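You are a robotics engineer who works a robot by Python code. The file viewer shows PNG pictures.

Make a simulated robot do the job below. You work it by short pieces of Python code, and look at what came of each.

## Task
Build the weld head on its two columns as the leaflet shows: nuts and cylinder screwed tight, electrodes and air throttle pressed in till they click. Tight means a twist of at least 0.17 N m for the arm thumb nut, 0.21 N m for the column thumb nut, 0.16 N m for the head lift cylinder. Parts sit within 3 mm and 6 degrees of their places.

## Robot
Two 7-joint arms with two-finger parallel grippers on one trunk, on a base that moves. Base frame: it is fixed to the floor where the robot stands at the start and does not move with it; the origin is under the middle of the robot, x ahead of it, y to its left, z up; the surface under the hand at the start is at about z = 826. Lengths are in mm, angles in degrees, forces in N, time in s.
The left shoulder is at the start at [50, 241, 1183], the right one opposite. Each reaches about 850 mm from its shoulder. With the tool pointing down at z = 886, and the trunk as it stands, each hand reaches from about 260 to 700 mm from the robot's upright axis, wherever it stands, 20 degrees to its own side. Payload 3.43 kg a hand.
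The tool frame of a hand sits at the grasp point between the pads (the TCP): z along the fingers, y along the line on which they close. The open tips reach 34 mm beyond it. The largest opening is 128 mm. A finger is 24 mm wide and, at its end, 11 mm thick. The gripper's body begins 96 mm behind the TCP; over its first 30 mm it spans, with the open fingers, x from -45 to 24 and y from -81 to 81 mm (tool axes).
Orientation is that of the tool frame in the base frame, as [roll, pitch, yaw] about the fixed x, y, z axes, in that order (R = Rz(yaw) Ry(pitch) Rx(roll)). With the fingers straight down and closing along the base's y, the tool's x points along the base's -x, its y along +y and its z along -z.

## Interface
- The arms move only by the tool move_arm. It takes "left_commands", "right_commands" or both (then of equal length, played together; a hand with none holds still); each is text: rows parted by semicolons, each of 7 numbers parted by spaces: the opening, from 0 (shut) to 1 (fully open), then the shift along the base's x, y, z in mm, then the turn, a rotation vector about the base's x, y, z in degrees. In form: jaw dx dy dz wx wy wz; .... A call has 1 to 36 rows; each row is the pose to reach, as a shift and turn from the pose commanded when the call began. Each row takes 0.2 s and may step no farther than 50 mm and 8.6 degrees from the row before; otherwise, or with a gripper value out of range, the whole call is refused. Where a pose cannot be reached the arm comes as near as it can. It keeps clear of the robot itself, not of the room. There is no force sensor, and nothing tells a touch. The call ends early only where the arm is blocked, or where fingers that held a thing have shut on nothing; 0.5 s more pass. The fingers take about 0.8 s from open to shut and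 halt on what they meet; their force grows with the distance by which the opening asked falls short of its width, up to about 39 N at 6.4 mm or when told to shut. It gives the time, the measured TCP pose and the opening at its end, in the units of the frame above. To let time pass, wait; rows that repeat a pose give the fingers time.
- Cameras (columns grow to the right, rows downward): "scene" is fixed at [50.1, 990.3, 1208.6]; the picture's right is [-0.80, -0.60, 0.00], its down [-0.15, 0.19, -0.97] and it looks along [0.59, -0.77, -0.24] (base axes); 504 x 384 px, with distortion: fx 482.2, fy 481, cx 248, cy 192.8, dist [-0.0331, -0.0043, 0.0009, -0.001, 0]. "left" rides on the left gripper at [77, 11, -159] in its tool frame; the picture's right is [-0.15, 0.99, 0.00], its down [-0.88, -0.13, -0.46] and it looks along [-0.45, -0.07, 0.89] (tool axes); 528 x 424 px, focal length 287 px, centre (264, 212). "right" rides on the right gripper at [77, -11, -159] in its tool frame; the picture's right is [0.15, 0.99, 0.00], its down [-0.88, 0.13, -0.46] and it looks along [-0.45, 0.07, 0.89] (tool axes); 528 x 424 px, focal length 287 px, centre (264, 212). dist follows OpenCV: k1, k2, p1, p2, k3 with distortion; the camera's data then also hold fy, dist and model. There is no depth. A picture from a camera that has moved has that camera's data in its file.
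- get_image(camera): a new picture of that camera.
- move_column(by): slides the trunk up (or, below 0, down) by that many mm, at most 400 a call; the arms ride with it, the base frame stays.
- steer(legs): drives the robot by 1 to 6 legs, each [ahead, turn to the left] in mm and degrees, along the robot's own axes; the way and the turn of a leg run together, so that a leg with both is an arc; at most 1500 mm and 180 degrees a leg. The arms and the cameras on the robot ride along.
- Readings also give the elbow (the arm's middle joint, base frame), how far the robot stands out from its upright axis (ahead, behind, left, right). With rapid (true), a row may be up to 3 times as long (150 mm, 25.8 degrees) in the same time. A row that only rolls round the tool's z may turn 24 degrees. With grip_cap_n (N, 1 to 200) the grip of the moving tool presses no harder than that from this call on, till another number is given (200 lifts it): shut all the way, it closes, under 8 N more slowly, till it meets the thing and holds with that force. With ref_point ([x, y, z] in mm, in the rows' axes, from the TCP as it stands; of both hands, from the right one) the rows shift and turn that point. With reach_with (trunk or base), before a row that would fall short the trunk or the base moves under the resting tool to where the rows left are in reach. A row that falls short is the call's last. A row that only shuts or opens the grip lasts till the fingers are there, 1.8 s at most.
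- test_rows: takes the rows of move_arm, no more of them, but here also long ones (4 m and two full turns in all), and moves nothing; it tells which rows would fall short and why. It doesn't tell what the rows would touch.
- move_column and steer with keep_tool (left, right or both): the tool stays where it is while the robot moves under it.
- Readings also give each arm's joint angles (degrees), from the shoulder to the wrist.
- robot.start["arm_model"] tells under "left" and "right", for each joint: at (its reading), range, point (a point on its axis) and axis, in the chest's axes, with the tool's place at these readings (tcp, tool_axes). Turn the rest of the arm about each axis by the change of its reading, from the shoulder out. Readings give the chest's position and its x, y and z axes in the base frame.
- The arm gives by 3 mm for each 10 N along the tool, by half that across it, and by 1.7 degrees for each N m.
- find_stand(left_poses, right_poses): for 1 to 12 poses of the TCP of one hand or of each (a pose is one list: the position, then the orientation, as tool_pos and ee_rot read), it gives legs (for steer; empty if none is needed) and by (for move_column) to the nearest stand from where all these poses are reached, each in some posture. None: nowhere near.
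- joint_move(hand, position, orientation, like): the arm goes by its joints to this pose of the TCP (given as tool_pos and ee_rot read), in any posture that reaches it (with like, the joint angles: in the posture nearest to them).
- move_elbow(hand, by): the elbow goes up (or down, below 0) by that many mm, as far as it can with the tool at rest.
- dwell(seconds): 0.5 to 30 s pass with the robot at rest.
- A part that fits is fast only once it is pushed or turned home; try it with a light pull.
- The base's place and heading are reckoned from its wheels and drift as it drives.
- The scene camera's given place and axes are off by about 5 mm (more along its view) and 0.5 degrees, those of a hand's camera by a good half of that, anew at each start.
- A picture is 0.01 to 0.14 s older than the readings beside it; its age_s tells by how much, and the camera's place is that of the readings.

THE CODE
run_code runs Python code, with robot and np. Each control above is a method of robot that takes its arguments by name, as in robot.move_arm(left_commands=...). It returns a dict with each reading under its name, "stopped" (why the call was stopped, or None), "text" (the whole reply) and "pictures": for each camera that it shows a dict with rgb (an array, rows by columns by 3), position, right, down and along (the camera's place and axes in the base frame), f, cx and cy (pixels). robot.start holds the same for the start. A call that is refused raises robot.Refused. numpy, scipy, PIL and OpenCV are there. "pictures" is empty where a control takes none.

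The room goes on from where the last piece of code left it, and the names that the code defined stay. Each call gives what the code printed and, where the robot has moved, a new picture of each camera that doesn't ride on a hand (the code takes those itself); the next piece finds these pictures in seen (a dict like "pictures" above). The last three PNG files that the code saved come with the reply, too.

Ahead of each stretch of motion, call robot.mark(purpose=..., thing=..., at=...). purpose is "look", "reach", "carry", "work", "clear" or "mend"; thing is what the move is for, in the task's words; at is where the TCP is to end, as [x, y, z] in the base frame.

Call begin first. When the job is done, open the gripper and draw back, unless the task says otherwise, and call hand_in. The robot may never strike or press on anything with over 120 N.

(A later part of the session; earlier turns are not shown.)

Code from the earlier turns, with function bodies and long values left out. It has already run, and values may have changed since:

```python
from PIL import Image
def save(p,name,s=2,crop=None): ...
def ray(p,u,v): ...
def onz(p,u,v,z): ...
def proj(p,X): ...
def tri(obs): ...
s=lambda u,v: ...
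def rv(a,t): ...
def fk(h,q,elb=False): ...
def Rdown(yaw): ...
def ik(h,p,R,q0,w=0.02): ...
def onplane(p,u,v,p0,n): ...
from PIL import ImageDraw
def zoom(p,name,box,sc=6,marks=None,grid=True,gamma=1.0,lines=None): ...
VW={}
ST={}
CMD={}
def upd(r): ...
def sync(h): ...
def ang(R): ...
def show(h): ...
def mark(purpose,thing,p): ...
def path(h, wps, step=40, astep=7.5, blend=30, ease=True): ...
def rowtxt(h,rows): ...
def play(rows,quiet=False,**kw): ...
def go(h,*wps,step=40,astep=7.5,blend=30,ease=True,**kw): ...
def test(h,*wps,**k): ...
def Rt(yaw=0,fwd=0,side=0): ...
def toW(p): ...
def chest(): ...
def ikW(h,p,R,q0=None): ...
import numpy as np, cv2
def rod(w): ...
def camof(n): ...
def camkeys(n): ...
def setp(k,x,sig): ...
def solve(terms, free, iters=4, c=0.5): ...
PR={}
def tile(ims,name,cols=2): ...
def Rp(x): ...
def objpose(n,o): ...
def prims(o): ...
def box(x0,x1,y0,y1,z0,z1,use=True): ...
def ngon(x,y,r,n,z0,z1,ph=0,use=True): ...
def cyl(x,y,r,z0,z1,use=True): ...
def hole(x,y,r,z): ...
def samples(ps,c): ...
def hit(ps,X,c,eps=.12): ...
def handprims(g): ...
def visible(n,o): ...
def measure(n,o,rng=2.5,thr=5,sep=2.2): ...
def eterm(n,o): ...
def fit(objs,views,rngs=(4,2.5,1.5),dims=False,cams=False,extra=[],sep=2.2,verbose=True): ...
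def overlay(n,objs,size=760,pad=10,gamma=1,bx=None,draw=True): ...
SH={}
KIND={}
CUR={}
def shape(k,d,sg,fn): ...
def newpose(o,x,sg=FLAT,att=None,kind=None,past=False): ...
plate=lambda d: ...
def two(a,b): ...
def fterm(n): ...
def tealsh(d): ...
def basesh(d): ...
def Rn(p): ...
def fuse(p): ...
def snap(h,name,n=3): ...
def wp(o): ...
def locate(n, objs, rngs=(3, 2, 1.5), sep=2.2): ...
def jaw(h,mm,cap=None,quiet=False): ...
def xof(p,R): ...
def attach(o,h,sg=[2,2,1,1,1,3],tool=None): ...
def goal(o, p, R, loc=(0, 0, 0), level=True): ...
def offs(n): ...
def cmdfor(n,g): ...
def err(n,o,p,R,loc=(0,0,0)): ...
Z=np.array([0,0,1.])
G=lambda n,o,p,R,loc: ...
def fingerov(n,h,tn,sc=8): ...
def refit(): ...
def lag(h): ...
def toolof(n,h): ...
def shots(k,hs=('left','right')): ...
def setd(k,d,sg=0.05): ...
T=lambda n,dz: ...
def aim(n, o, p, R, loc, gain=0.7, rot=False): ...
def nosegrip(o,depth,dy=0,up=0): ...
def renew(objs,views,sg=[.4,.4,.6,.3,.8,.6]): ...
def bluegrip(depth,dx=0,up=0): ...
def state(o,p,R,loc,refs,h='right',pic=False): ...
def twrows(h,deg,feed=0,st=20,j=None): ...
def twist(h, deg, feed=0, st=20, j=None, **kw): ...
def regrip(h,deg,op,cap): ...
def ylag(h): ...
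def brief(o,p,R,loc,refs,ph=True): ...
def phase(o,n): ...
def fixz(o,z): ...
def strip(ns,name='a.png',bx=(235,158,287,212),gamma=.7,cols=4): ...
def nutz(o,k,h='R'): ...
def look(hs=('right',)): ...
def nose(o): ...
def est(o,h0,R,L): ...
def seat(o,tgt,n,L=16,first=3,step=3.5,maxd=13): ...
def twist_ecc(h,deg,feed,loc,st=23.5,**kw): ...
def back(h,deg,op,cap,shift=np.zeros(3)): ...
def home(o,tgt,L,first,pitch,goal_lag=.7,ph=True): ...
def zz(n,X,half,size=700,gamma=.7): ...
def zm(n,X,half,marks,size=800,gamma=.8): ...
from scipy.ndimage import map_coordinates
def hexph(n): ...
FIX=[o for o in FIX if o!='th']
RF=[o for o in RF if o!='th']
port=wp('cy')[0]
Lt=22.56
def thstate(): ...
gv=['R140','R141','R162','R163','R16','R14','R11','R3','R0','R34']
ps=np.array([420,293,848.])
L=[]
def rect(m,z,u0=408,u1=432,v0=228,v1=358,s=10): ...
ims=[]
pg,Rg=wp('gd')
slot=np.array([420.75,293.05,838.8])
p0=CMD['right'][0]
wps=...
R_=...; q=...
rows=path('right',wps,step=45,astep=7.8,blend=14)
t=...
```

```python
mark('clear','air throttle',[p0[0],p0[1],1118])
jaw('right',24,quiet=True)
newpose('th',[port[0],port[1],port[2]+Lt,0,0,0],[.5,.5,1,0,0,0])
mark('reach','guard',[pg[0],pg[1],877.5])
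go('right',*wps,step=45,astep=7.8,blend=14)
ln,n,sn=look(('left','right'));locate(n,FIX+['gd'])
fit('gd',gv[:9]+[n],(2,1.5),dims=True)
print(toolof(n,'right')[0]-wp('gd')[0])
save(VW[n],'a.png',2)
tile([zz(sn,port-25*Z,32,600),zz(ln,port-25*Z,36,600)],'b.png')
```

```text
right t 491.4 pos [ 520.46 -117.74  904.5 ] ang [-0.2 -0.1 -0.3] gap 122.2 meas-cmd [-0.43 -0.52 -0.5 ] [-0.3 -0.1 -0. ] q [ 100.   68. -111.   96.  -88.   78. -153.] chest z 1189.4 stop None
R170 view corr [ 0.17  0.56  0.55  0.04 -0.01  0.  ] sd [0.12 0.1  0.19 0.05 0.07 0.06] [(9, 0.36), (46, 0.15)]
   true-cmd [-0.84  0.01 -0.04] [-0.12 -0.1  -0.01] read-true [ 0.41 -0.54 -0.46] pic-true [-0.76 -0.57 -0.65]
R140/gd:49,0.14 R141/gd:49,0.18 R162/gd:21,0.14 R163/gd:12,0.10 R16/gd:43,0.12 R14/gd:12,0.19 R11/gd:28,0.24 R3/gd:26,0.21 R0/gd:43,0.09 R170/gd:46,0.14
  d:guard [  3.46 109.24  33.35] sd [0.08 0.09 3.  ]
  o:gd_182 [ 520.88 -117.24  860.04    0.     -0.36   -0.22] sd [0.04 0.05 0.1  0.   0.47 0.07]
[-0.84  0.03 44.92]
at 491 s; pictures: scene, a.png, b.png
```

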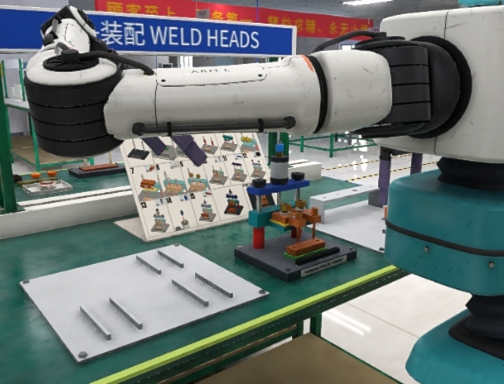

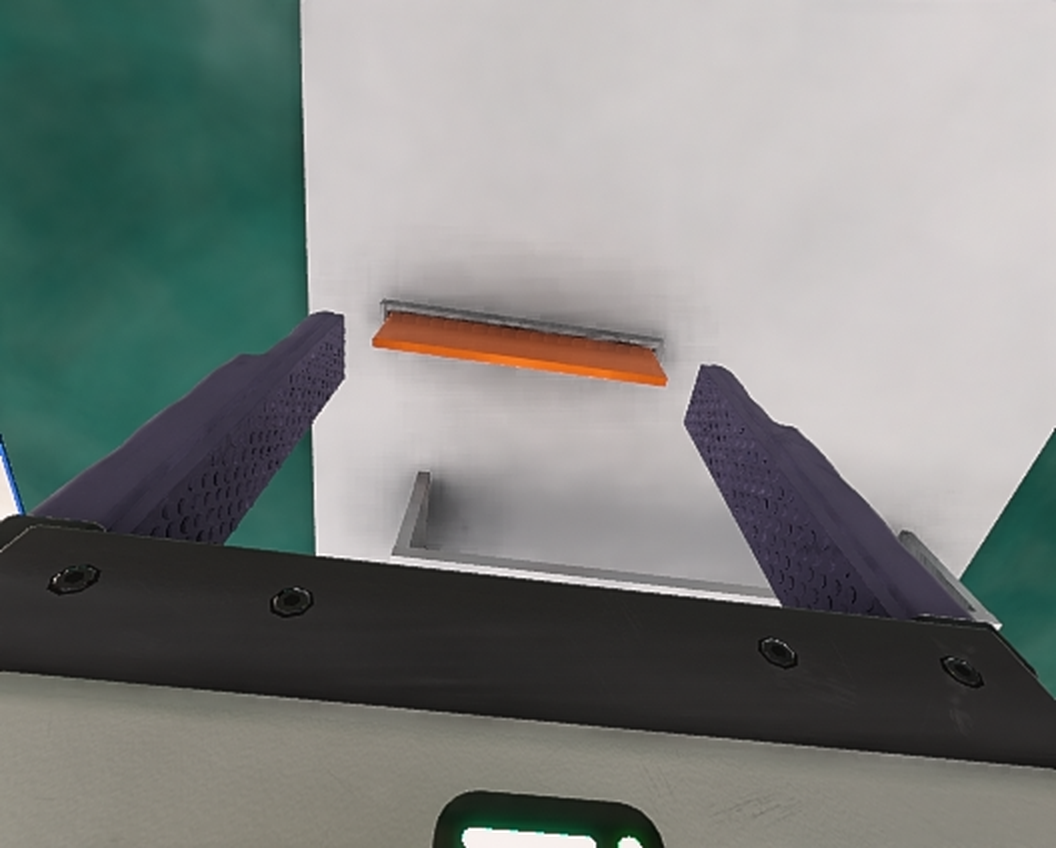

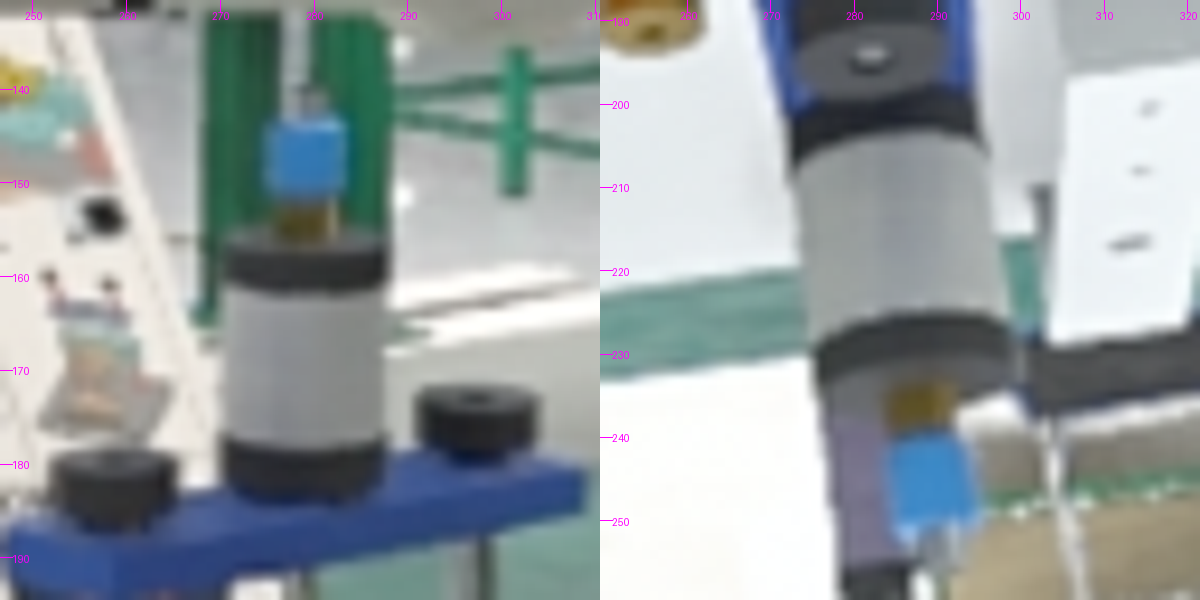

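```python
pg,Rg=wp('gd');d,D=offs(n)
go('right',(np.array([pg[0],pg[1],877.3])-d*[.7,.7,1],None,119),step=16)
n,sn=look();locate(n,FIX+['gd']);nb=n
print(toolof(n,'right')[0]-pg)
jaw('right',0,16)
n,sn=look()
attach('gd','right',[1,1,.4,.5,1.5,1],tool=toolof(nb,'right'))
for m in (n,sn): VW[m]['state']['gd']=CUR['gd']
fit('gd',[n],(2,1.5))
tile([overlay(nb,['gd'],900,pad=20),overlay(n,['gd'],900,pad=20)],'a.png',1)
```

```text
right t 492.5 pos [ 522.37 -117.55  877.8 ] ang [-0.3 -0.2 -0.1] gap 119.0 meas-cmd [ 0.9  -0.31  0.46] [-0.1 -0.2 -0.1] q [  96.   66. -112.   94.  -89.   74. -153.] chest z 1189.4 stop None
R171 view corr [-0.83 -0.1  -0.45  0.01  0.01  0.02] sd [0.1  0.08 0.17 0.06 0.07 0.06] [(6, 0.08), (46, 0.09)]
   true-cmd [-0.27 -0.26 -0.41] [-0.08 -0.23 -0.1 ] read-true [ 1.17 -0.04  0.87] pic-true [0.49 0.24 0.02]
[ 0.32 -0.27 16.89]
right t 493.9 pos [ 521.98 -117.24  877.8 ] ang [-0.3 -0.2 -0.1] gap 109.3 meas-cmd [0.51 0.   0.46] [-0.1 -0.2 -0.1] q [  96.   67. -112.   94.  -89.   74. -152.] chest z 1189.4 stop None
gd in hand [ -0.39   0.3  -16.88   0.08  -0.13   0.08]
R172/gd:20,0.04
  o:gd_184 [ -0.38   0.3  -16.88   0.08  -0.2    0.07] sd [0.19 1.   0.39 0.49 1.46 0.26]
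at 494 s; pictures: scene, a.png
```

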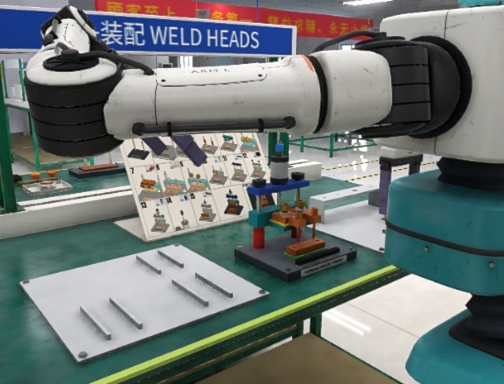

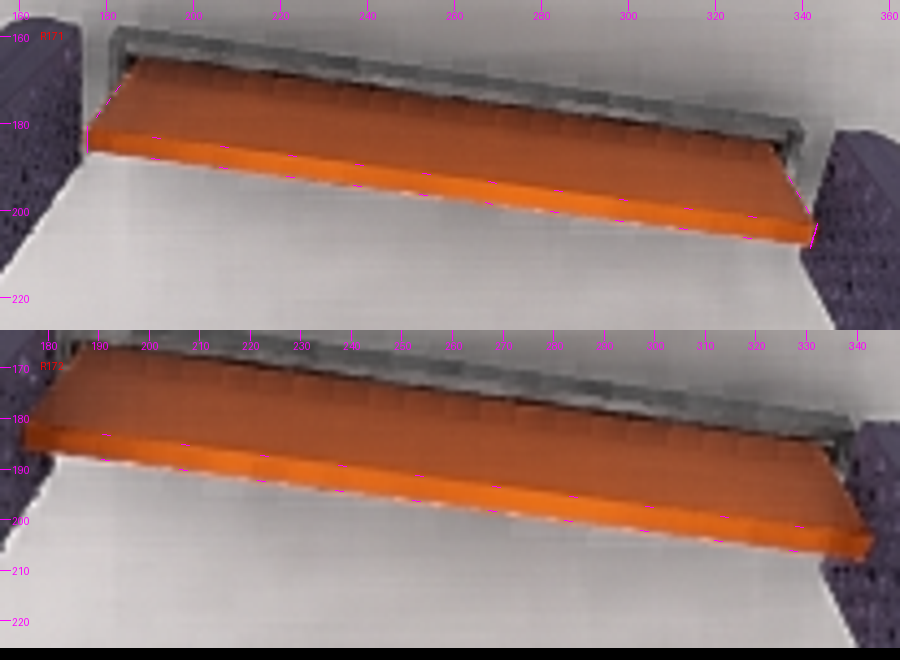

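```python
p0=CMD['right'][0]
mark('carry','guard',[slot[0],slot[1],892])
go('right',(p0+48*Z,None),([412,110,918],None),([410,262,916],None),([421.1,292.9,916],Rt(-.2)),([421.1,292.9,907.5],None),step=42,blend=20)
ln,n,sn=look(('left','right'));locate(n,RF);locate(ln,RF)
SH['guard']=lambda d:[box(-d[0]/2,d[0]/2,-d[1]/2,d[1]/2,-d[2],0)]
PR['d:guard'][2]=36.0
newpose('gd',PR[CUR['gd'][0]].copy(),[1,.3,.2,.3,2,1],att='right')
for m in (n,sn,ln): VW[m]['state']['gd']=CUR['gd']
fit('gd',[n,sn,ln],(2,1.5))
e=err(n,'gd',slot,rod([0,0,-.2]),(0,0,-36))
tile([overlay(n,['gd'],800,pad=30,gamma=.6),overlay(sn,['gd'],800,pad=16,gamma=.7),overlay(ln,['gd'],600,pad=20,gamma=.6)],'a.png',2)
save(VW[n],'b.png',2)
```

```text
right t 497.1 pos [419.92 292.56 907.3 ] ang [-0.3 -0.1 -0.1] gap 109.3 meas-cmd [-1.18 -0.34 -0.2 ] [-0.1 -0.1 -0.1] q [  95.   12. -103.  107.  -89.   77.  -86.] chest z 1189.6 stop None
R173 view corr [ 0.71  0.25 -0.11 -0.03 -0.04 -0.05] sd [0.09 0.06 0.13 0.04 0.06 0.04] [(84, 0.42), (3, 0.16), (4, 0.16), (10, 0.36), (77, 0.31), (8, 0.67), (29, 0.35), (38, 0.44)]
   true-cmd [-0.22  0.67 -0.7 ] [-0.06 -0.16 -0.15] read-true [-0.95 -1.01  0.5 ] pic-true [-0.46  0.52 -0.29]
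L173 view corr [-0.13  0.3  -0.45  0.06  0.02  0.04] sd [0.2  0.22 0.22 0.03 0.04 0.03] [(84, 0.55), (12, 0.12), (19, 0.1), (23, 0.26), (59, 0.31), (40, 0.47), (21, 0.37), (55, 0.36), (42, 0.55), (75, 0.39), (40, 0.52), (62, 0.47)]
   true-cmd [ 0.49  0.98 -0.16] [ 0.21 -0.04 -0.24] read-true [ 0.29 -0.12  1.36] pic-true [-0.02 -0.47 -0.46]
R173/gd:32,0.31 S173/gd:21,0.39 L173/gd:18,0.11
  o:gd_185 [ -0.3    0.31 -16.87   0.04   0.39   0.08] sd [0.12 0.21 0.16 0.23 0.25 0.16]
   gd minus target [-0.27  0.81 15.13] [-0.02  0.23 -0.07]
at 497 s; pictures: scene, a.png, b.png
```

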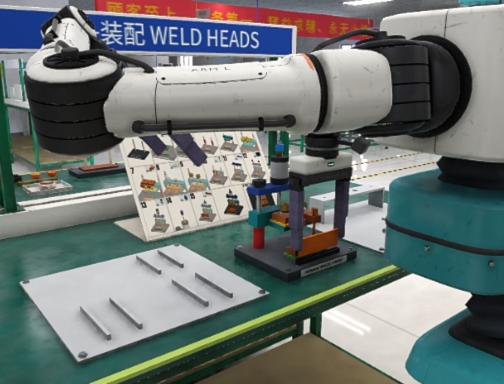

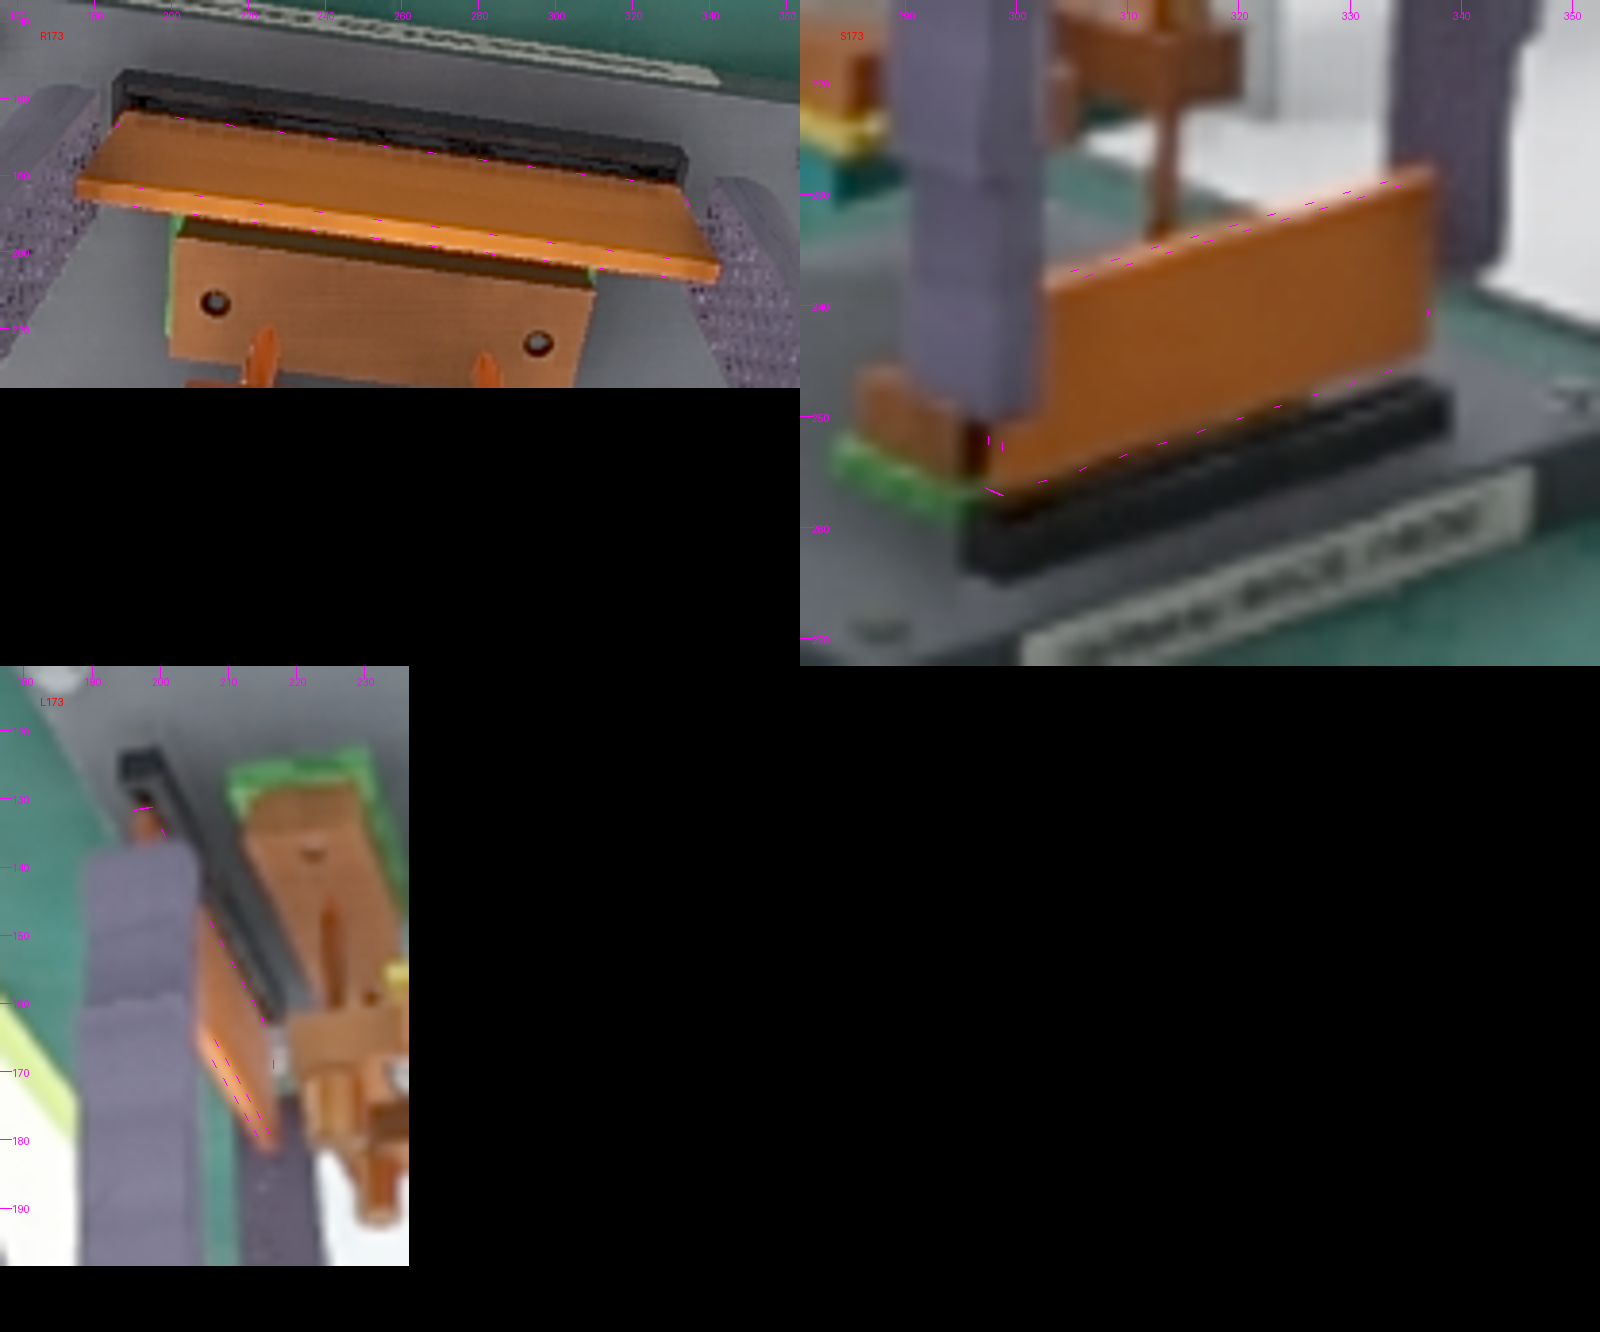

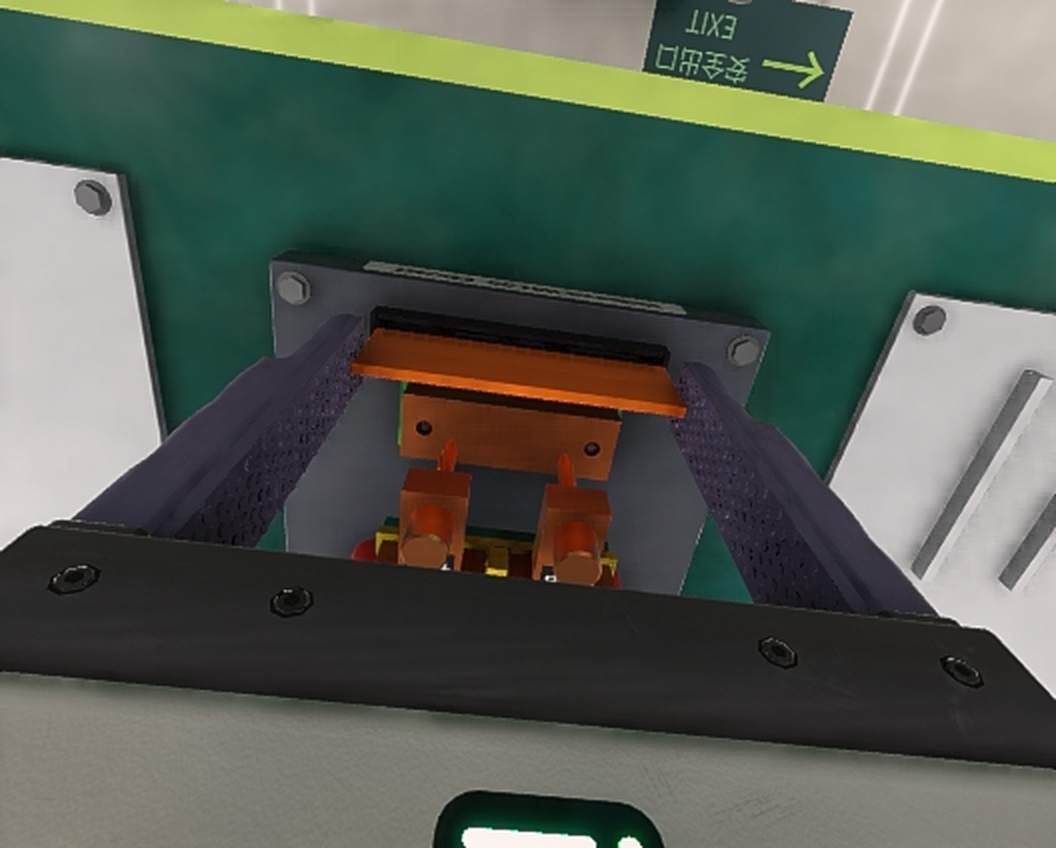

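```python
Rs=rod([0,0,-.2])
go('right',aim(n,'gd',slot+12*Z,Rs,(0,0,-36),.75),aim(n,'gd',slot+3*Z,Rs,(0,0,-36),.75),step=5,blend=.5)
n,sn=look();locate(n,RF);e=err(n,'gd',slot,Rs,(0,0,-36));print(offs(n)[0])
if offs(n)[0][2]<1.2:
    newpose('gd',PR[CUR['gd'][0]].copy(),[1,.3,2,2,2,1],att='right')
    for m in (n,sn): VW[m]['state']['gd']=CUR['gd']
    fit('gd',[n,sn],(2,1.5));e=err(n,'gd',slot,Rs,(0,0,-36))
tile([overlay(n,['gd'],800,pad=30,gamma=.6),overlay(sn,['gd'],800,pad=16,gamma=.7)],'a.png',2)
```

```text
right t 498.3 pos [421.26 292.59 896.4 ] ang [-0.3 -0.2 -0.1] gap 109.3 meas-cmd [-0.04  0.3   1.03] [-0.1 -0.2 -0.1] q [  94.   12. -104.  107.  -90.   76.  -86.] chest z 1189.6 stop None
R174 view corr [-0.08  0.27 -0.47  0.   -0.04 -0.03] sd [0.09 0.07 0.13 0.05 0.06 0.05] [(43, 0.54), (3, 0.21), (4, 0.47), (24, 0.56), (87, 0.28), (27, 0.44), (29, 0.32)]
   true-cmd [-0.    0.36  0.22] [-0.1  -0.26 -0.17] read-true [-0.04 -0.06  0.8 ] pic-true [ 0.21 -0.47  0.13]
   gd minus target [ 0.25 -0.13  3.93] [-0.05  0.13 -0.09]
[-0.    0.36  0.22]
R174/gd:22,0.32
  o:gd_186 [ -0.65   0.3  -16.08  -0.27   0.12  -0.06] sd [0.54 0.29 1.23 0.56 1.23 0.26]
   gd minus target [ 0.07 -0.35  4.72] [-0.36 -0.14 -0.23]
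at 498 s; pictures: scene, a.png
```

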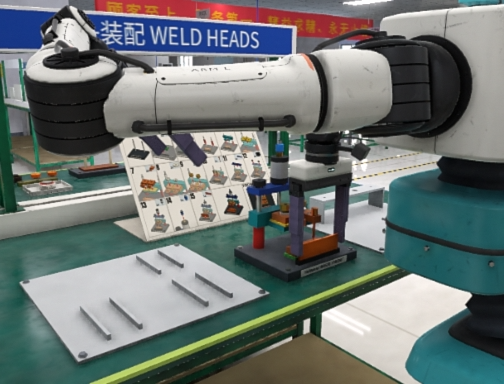

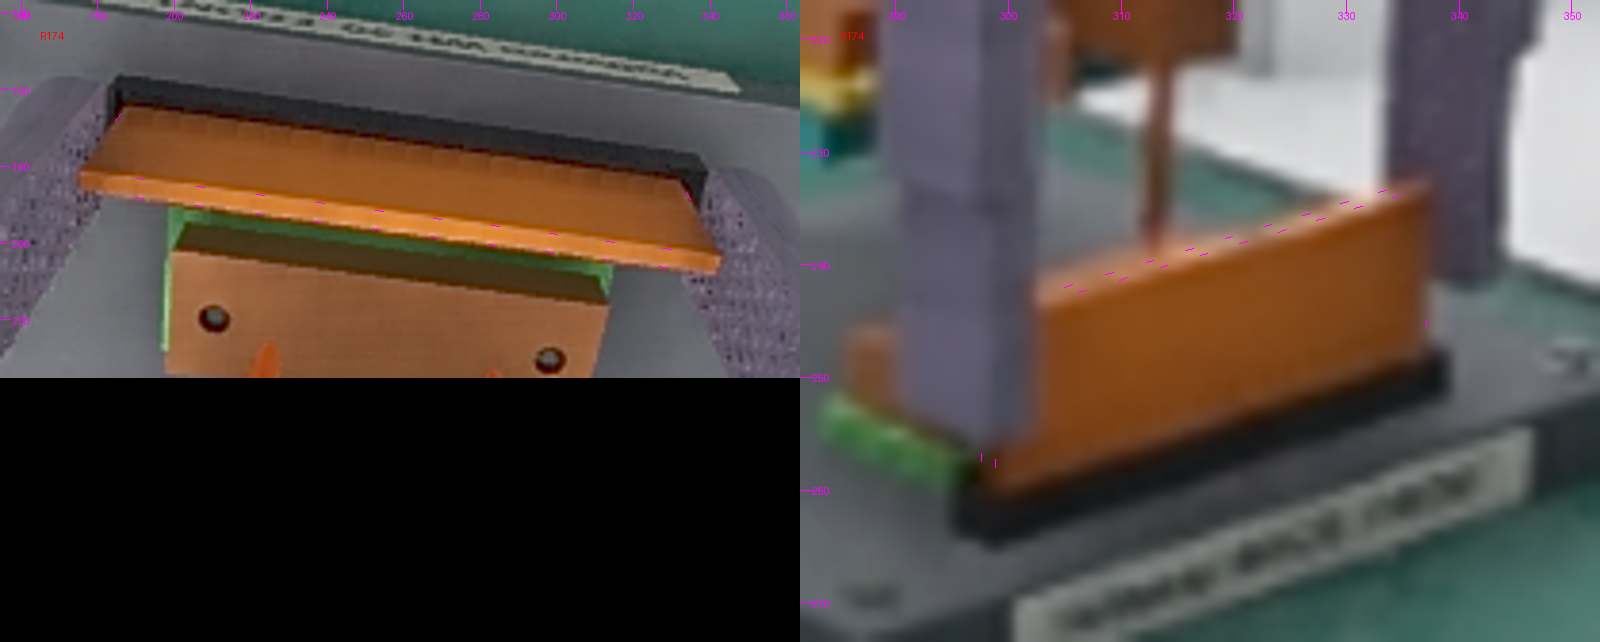

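```python
PR[CUR['gd'][0]]=PR['o:gd_185'].copy()
go('right',(CMD['right'][0]-5.4*Z,None),step=3)
n,sn=look();locate(n,RF);e=err(n,'gd',slot,Rs,(0,0,-36));print(offs(n)[0])
tile([overlay(n,['gd'],800,pad=30,gamma=.6),overlay(sn,['gd'],800,pad=16,gamma=.7)],'a.png',2)
```

```text
right t 499.3 pos [421.24 291.87 891.4 ] ang [-0.3 -0.2 -0.1] gap 109.3 meas-cmd [-0.06 -0.43  1.43] [-0.1 -0.2 -0.1] q [  93.   12. -105.  106.  -91.   76.  -86.] chest z 1189.6 stop None
R175 view corr [ 0.27 -0.05 -0.18 -0.01 -0.04  0.01] sd [0.09 0.07 0.13 0.05 0.05 0.05] [(44, 0.65), (3, 0.17), (3, 0.23), (38, 0.33), (87, 0.31), (26, 0.34), (27, 0.39)]
   true-cmd [-0.08  0.49  0.55] [-0.08 -0.26 -0.13] read-true [ 0.02 -0.92  0.88] pic-true [-0.56  1.02 -0.52]
   gd minus target [ 0.16  0.   -1.15] [-0.03  0.14 -0.05]
[-0.08  0.49  0.55]
at 499 s; pictures: scene, a.png
```

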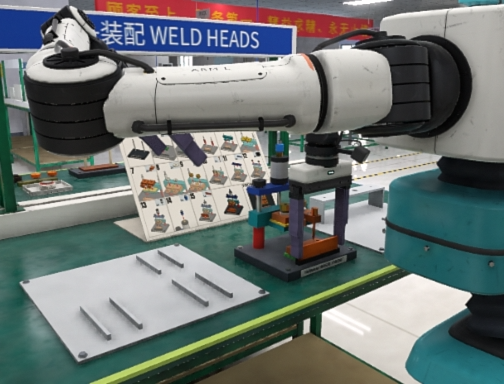

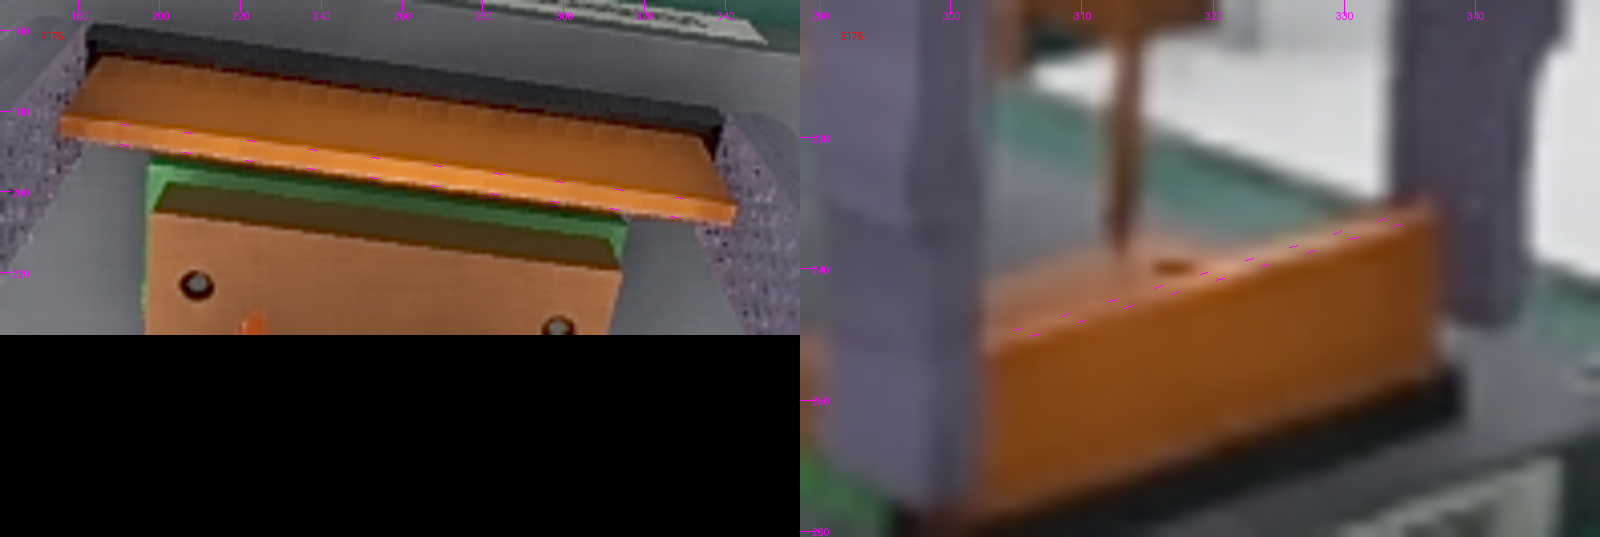

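```python
p0=CMD['right'][0]
mark('clear','guard',[440,40,1040])
jaw('right',122,quiet=True)
newpose('gd',[slot[0],slot[1],873.7,0,0,-.2],[1,1,2,1,4,1])
go('right',(p0+[-2,0,50],None),([408,270,1000],None),([440,40,1040],None,128),step=40,blend=20)
ln,n,sn=look(('left','right'));locate(n,RF);locate(ln,RF)
SH['guard']=lambda d:[box(-d[0]/2,d[0]/2,-d[1]/2,d[1]/2,-24,0,'ts')]
fit('gd',[n,ln,sn],(2,1.5));fit('th',[n,ln,sn,'S170','L170'],(2,1.5))
pm=np.array([490,293,940.])
tile([zz(sn,pm,78,800,.8),zz(ln,pm,95,800,.8)],'a.png');save(VW[n],'b.png',2)
```

```text
right t 502.8 pos [ 440.86   39.85 1040.3 ] ang [-0.2 -0.1 -0.3] gap 125.4 meas-cmd [ 0.86 -0.15  0.3 ] [-0.3 -0.1 -0. ] q [ 108.   60.  -94.  121.  -76.   96. -119.] chest z 1189.2 stop None
R176 view corr [-0.26 -0.02  0.1   0.05 -0.06  0.01] sd [0.19 0.19 0.14 0.03 0.05 0.03] [(47, 0.25), (26, 0.11), (28, 0.21), (89, 0.25), (11, 0.09), (42, 0.41), (82, 0.3), (64, 0.23), (7, 0.23), (8, 0.94)]
   true-cmd [0.36 0.36 0.73] [-0.2  -0.14 -0.07] read-true [ 0.51 -0.51 -0.43] pic-true [0.01 0.55 0.23]
L176 view corr [-0.33  0.22 -0.38  0.11 -0.01  0.03] sd [0.2  0.22 0.22 0.03 0.04 0.03] [(80, 0.47), (12, 0.06), (29, 0.2), (24, 0.32), (59, 0.33), (40, 0.4), (21, 0.27), (55, 0.36), (42, 0.45), (75, 0.39), (40, 0.58), (62, 0.47)]
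   true-cmd [ 0.28  1.29 -0.3 ] [ 0.19 -0.07 -0.18] read-true [ 0.5  -0.01  1.3 ] pic-true [ 0.17 -0.43 -0.53]
R176/gd:35,0.35 L176/gd:23,0.53 S176/gd:23,0.37
  o:gd_187 [421.03 292.48 873.48  -0.18   0.24  -0.33] sd [0.15 0.24 0.19 0.25 1.46 0.26]
L176/th:17,0.65 S176/th:31,0.62 S170/th:31,0.62 L170/th:23,0.95
  o:th_183 [ 543.34  292.29 1062.68    0.      0.      0.  ] sd [0.26 0.4  0.18 0.   0.   0.  ]
at 503 s; pictures: scene, a.png, b.png
```

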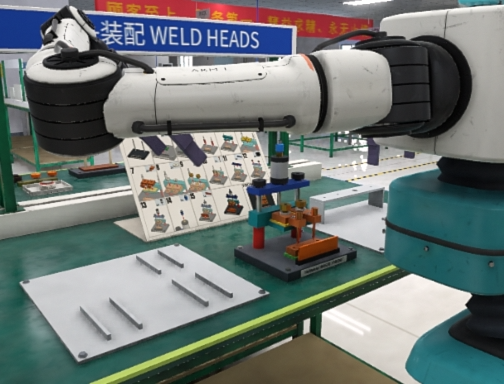

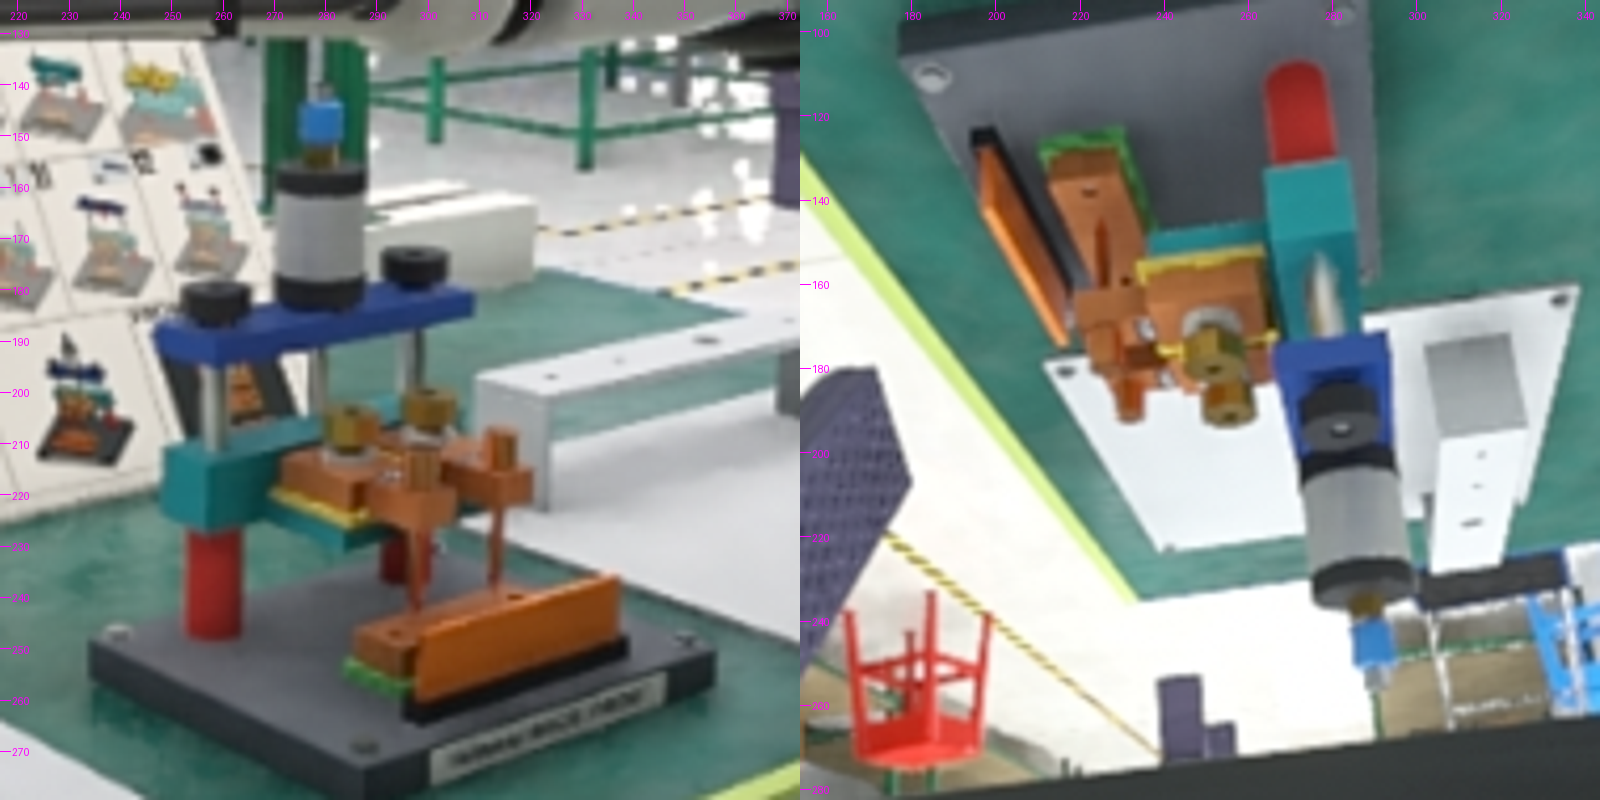

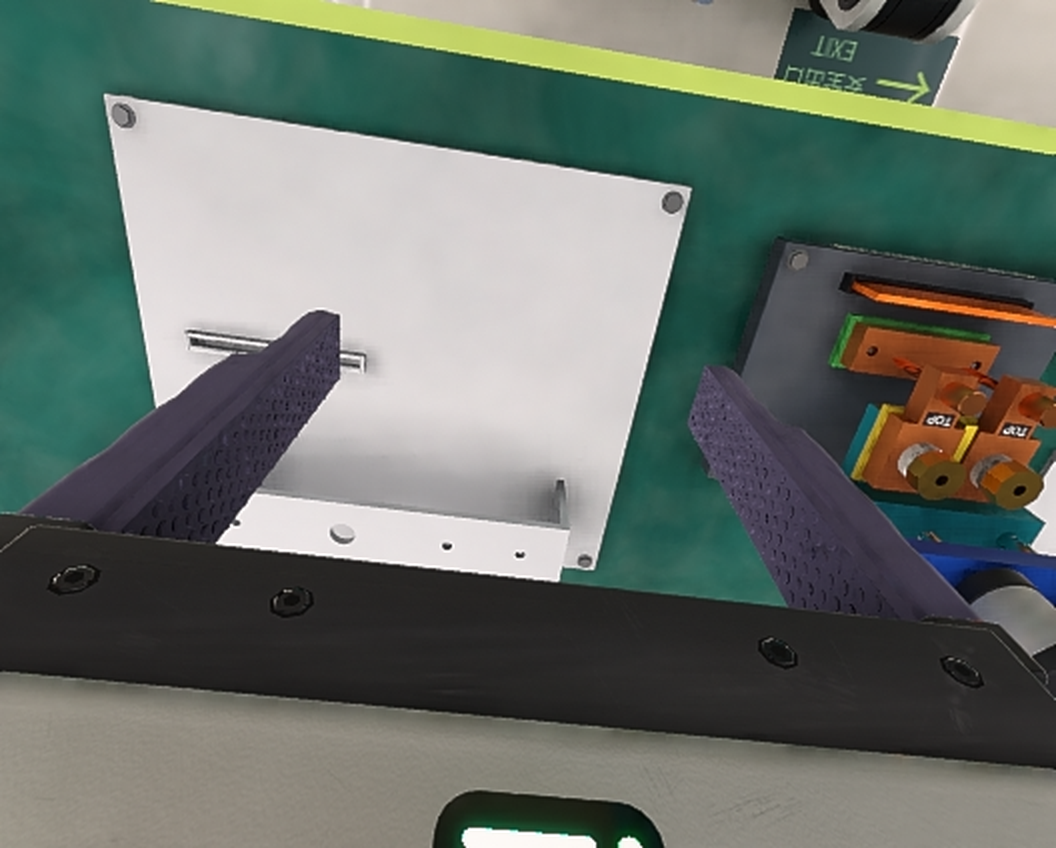

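```python
PR[CUR['th'][0]][2]=port[2]+Lt
SH['thr']=lambda d:[cyl(0,0,d[0],-d[1],0,'ts'),cyl(0,0,d[2],-d[1]-d[3],-d[1],True)]
tile([overlay(sn,['th','cy'],600,bx=(262,132,296,166),gamma=.8),overlay(ln,['th','cy'],600,bx=(268,222,310,264),gamma=.8)],'a.png')
print(ST['leftg'],ST['rightg'])
```

```text
127.9 125.4
at 503 s; pictures: a.png
```

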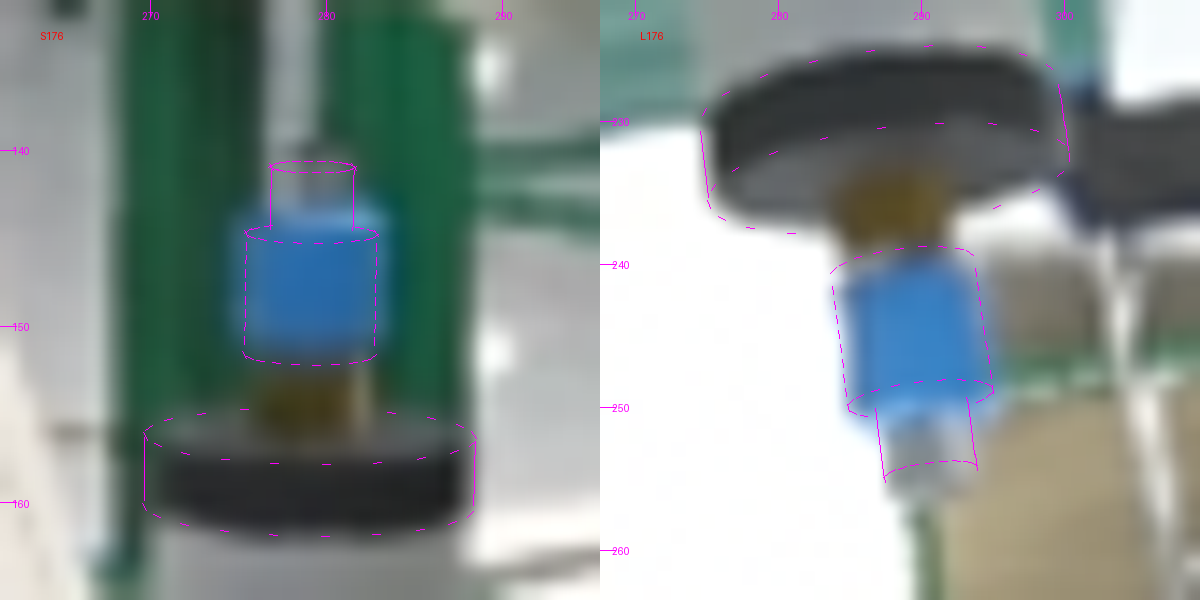

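```python
ks=[167,168,169,170,173,176]
def side(m,half=16,zr=(-14,30),s=10):
    c=camof(m);d=port-c['position'];h=np.cross(d,Z);h/=np.linalg.norm(h)
    Zs,Hs=np.meshgrid(np.arange(zr[1],zr[0],-1/s),np.arange(-half,half,1/s),indexing='ij')
    uv=proj(c,port+Hs.reshape(-1,1)*h+Zs.reshape(-1,1)*Z)
    a=np.stack([map_coordinates(c['rgb'][...,k].astype(float),[uv[:,1],uv[:,0]],order=3).reshape(Zs.shape) for k in range(3)],-1)
    im=Image.fromarray((255*np.clip(a/255,0,1)**.8).astype(np.uint8));dr=ImageDraw.Draw(im)
    for z in (-9.84,0,14.56,22.56):
        y=(zr[1]-z)*s;dr.line([0,y,50,y],fill=(255,0,255));dr.line([2*half*s-50,y,2*half*s,y],fill=(255,0,255))
    dr.text((4,4),m,fill=(255,0,0));return im
tile([side('L%d'%k,13) for k in [165]+ks]+[side('S%d'%k,13) for k in [165]+ks],'a.png',7)
tile([zoom(camof('R%d'%k),None,(244,166,276,206),11,gamma=.7) for k in (164,165,166,167,168,169)],'b.png',3)
```

```text
at 503 s; pictures: a.png, b.png
```

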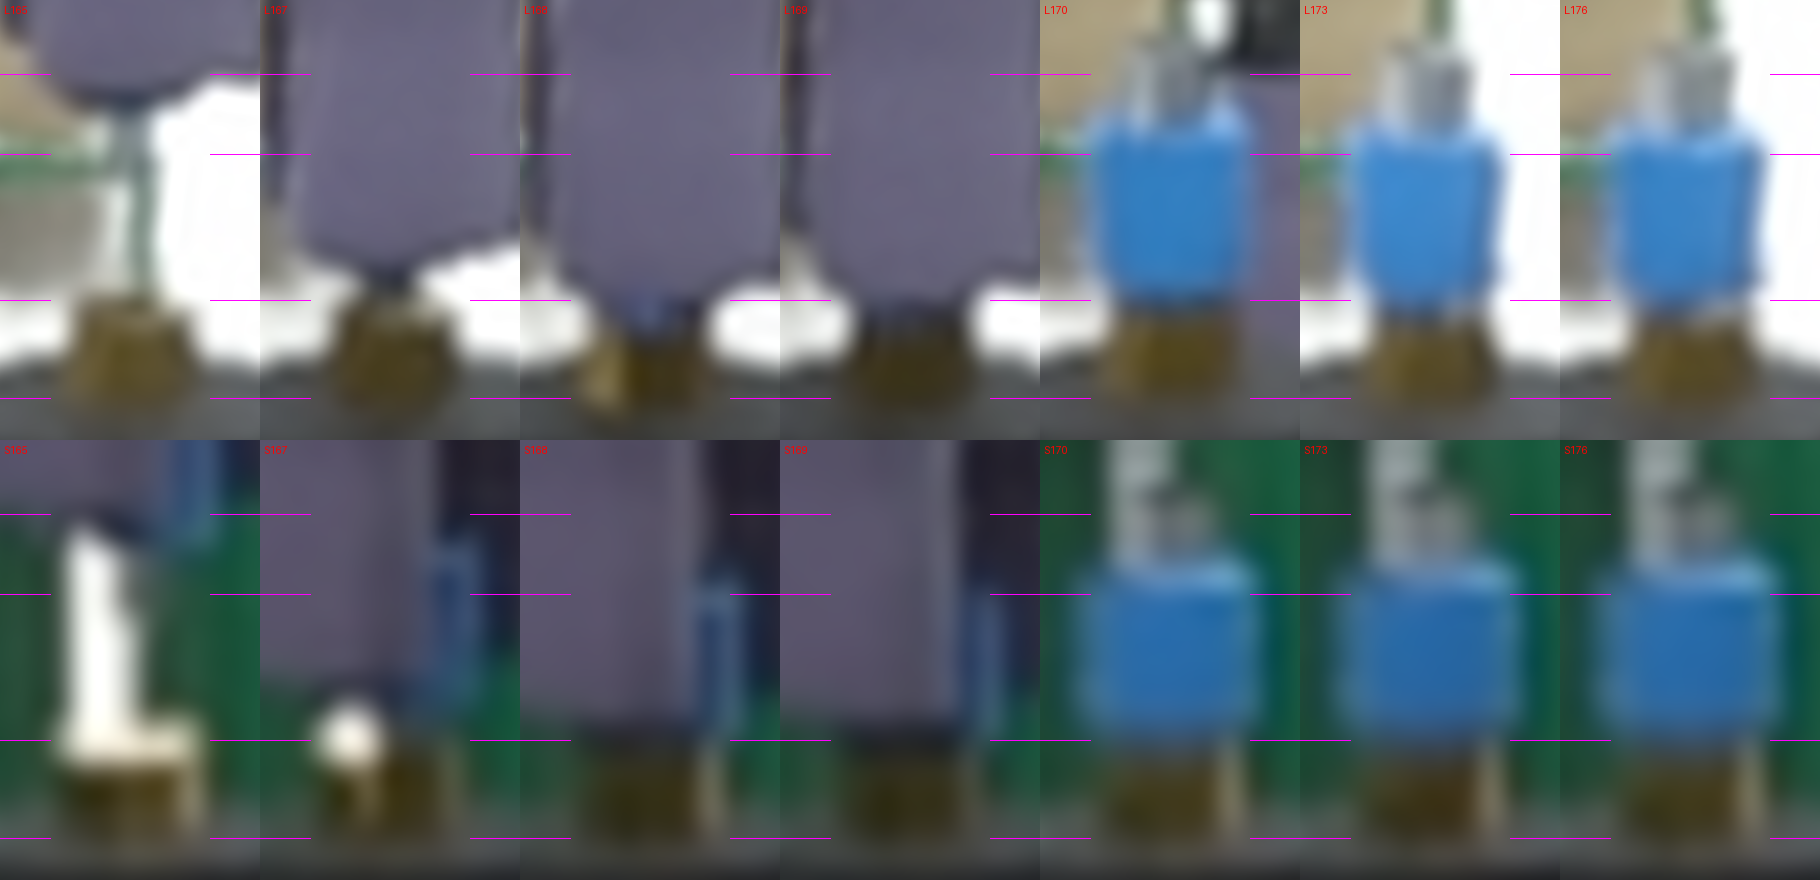

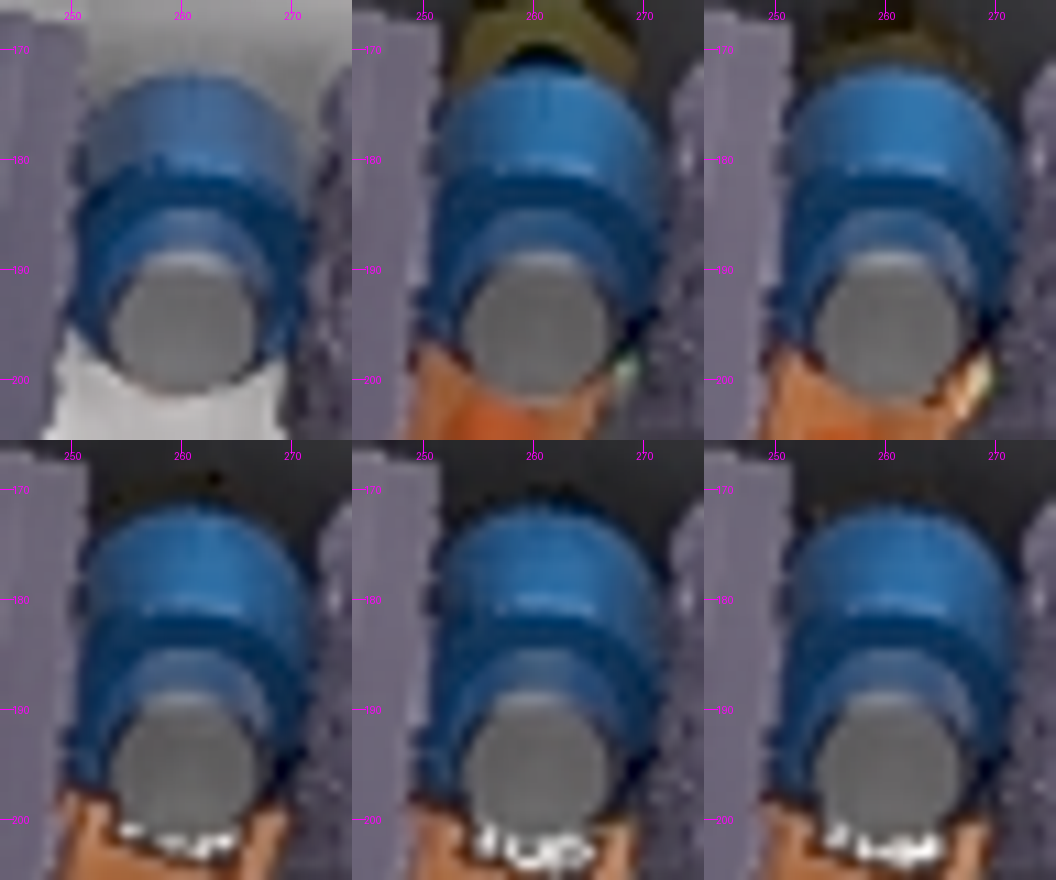

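```python
print([o for o in CUR])
eo=[o for o in CUR if o.startswith('e')]
for o in eo: print(o,wp(o)[0],PR['d:'+KIND[o]])
for k in range(92,112):
    m='R%d'%k
    if m in VW: print(m,'cmd',VW[m]['cmd']['right'][0],'read',VW[m]['tread'][0],'true',toolof(m,'right')[0],[(o,objpose(m,o)[0].round(1),VW[m]['state'][o][1]) for o in eo if o in VW[m]['state']])
```

```text
['green', 'bar', 'yellow', 'trayL', 'trayR', 'wA', 'wB', 'rA', 'rB', 'teal', 'blue', 'arm1', 'arm2', 'base', 'rack', 'e1', 'e2', 'cy', 'th', 'kA', 'kB', 'n1', 'n2', 'gd']
e1 [455.83 315.49 932.05] [ 6.71 14.81  2.5  50.  ]
e2 [455.74 271.25 932.26] [ 6.71 14.81  2.5  50.  ]
R92 cmd [621.47  62.33 948.  ] read [621.42  62.59 948.4 ] true [620.6  63.2 947.7] [('e1', array([621.3,  62.3, 902.1]), None), ('e2', array([621.2,  12.4, 901.9]), None)]
R93 cmd [ 453.16  316.02 1017.39] read [ 454.06  315.13 1015.3 ] true [ 453.24  316.39 1016.58] [('e1', array([453.1, 316.4, 992.4]), 'right'), ('e2', array([621.2,  12.4, 901.9]), None)]
R94 cmd [455.94 315.06 965.56] read [456.66 315.07 966.4 ] true [456.07 315.63 964.86] [('e1', array([455.7, 315.6, 940.5]), 'right'), ('e2', array([621.2,  12.4, 901.9]), None)]
R95 cmd [456.23 314.75 955.55] read [457.12 314.88 958.3 ] true [456.22 315.15 956.51] [('e1', array([455.4, 315.1, 933.4]), 'right'), ('e2', array([621.2,  12.4, 901.9]), None)]
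R96 cmd [456.35 314.75 951.56] read [457.02 314.86 958.2 ] true [456.19 315.15 956.38] [('e1', array([455.4, 315. , 933.2]), 'right'), ('e2', array([621.2,  12.4, 901.9]), None)]
R97 cmd [456.44 314.75 948.56] read [456.9  314.93 958.1 ] true [456.15 315.21 956.21] [('e1', array([455.4, 315.1, 932.9]), 'right'), ('e2', array([621.2,  12.4, 901.9]), None)]
R98 cmd [456.11 314.76 959.91] read [455.51 315.91 957.8 ] true [456.45 315.09 957.05] [('e1', array([456. , 314.9, 932.7]), 'right'), ('e2', array([621.2,  12.4, 901.9]), None)]
R99 cmd [621.17  12.38 946.  ] read [621.24  12.96 945.2 ] true [621.45  12.95 944.75] [('e1', array([455.8, 315.5, 932.1]), None), ('e2', array([621.2,  12.4, 901.9]), None)]
R100 cmd [ 453.03  271.11 1017.75] read [ 451.41  270.65 1016.4 ] true [ 451.56  271.13 1016.57] [('e1', array([455.8, 315.5, 932.1]), None), ('e2', array([452. , 271.1, 992.2]), 'right')]
R101 cmd [455.96 270.38 965.92] read [455.98 269.35 965.9 ] true [455.16 270.45 965.75] [('e1', array([455.8, 315.5, 932.1]), None), ('e2', array([455.9, 270.5, 940.7]), 'right')]
R102 cmd [456.51 270.33 948.68] read [455.17 270.89 957.8 ] true [454.66 270.93 957.13] [('e1', array([455.8, 315.5, 932.1]), None), ('e2', array([455.4, 270.9, 932.1]), 'right')]
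R103 cmd [456.11 270.37 961.23] read [456.43 270.81 959.7 ] true [455.86 270.84 959.13] [('e1', array([455.8, 315.5, 932.1]), None), ('e2', array([455.9, 270.7, 935.4]), 'right')]
R104 cmd [490.63  26.93 930.  ] read [490.74  26.72 929.7 ] true [489.59  27.3  929.13] [('e1', array([455.8, 315.5, 932.1]), None), ('e2', array([455.7, 271.2, 932.3]), None)]
R110 cmd [490.63  26.93 930.  ] read [490.97  27.82 928.4 ] true [489.78  27.86 929.53] [('e1', array([455.8, 315.5, 932.1]), None), ('e2', array([455.7, 271.2, 932.3]), None)]
R111 cmd [ 542.5  347.6 1031. ] read [ 542.09  346.57 1030.9 ] true [ 542.3   347.54 1030.84] [('e1', array([455.8, 315.5, 932.1]), None), ('e2', array([455.7, 271.2, 932.3]), None)]
at 503 s; pictures: none, as the robot has not moved
```

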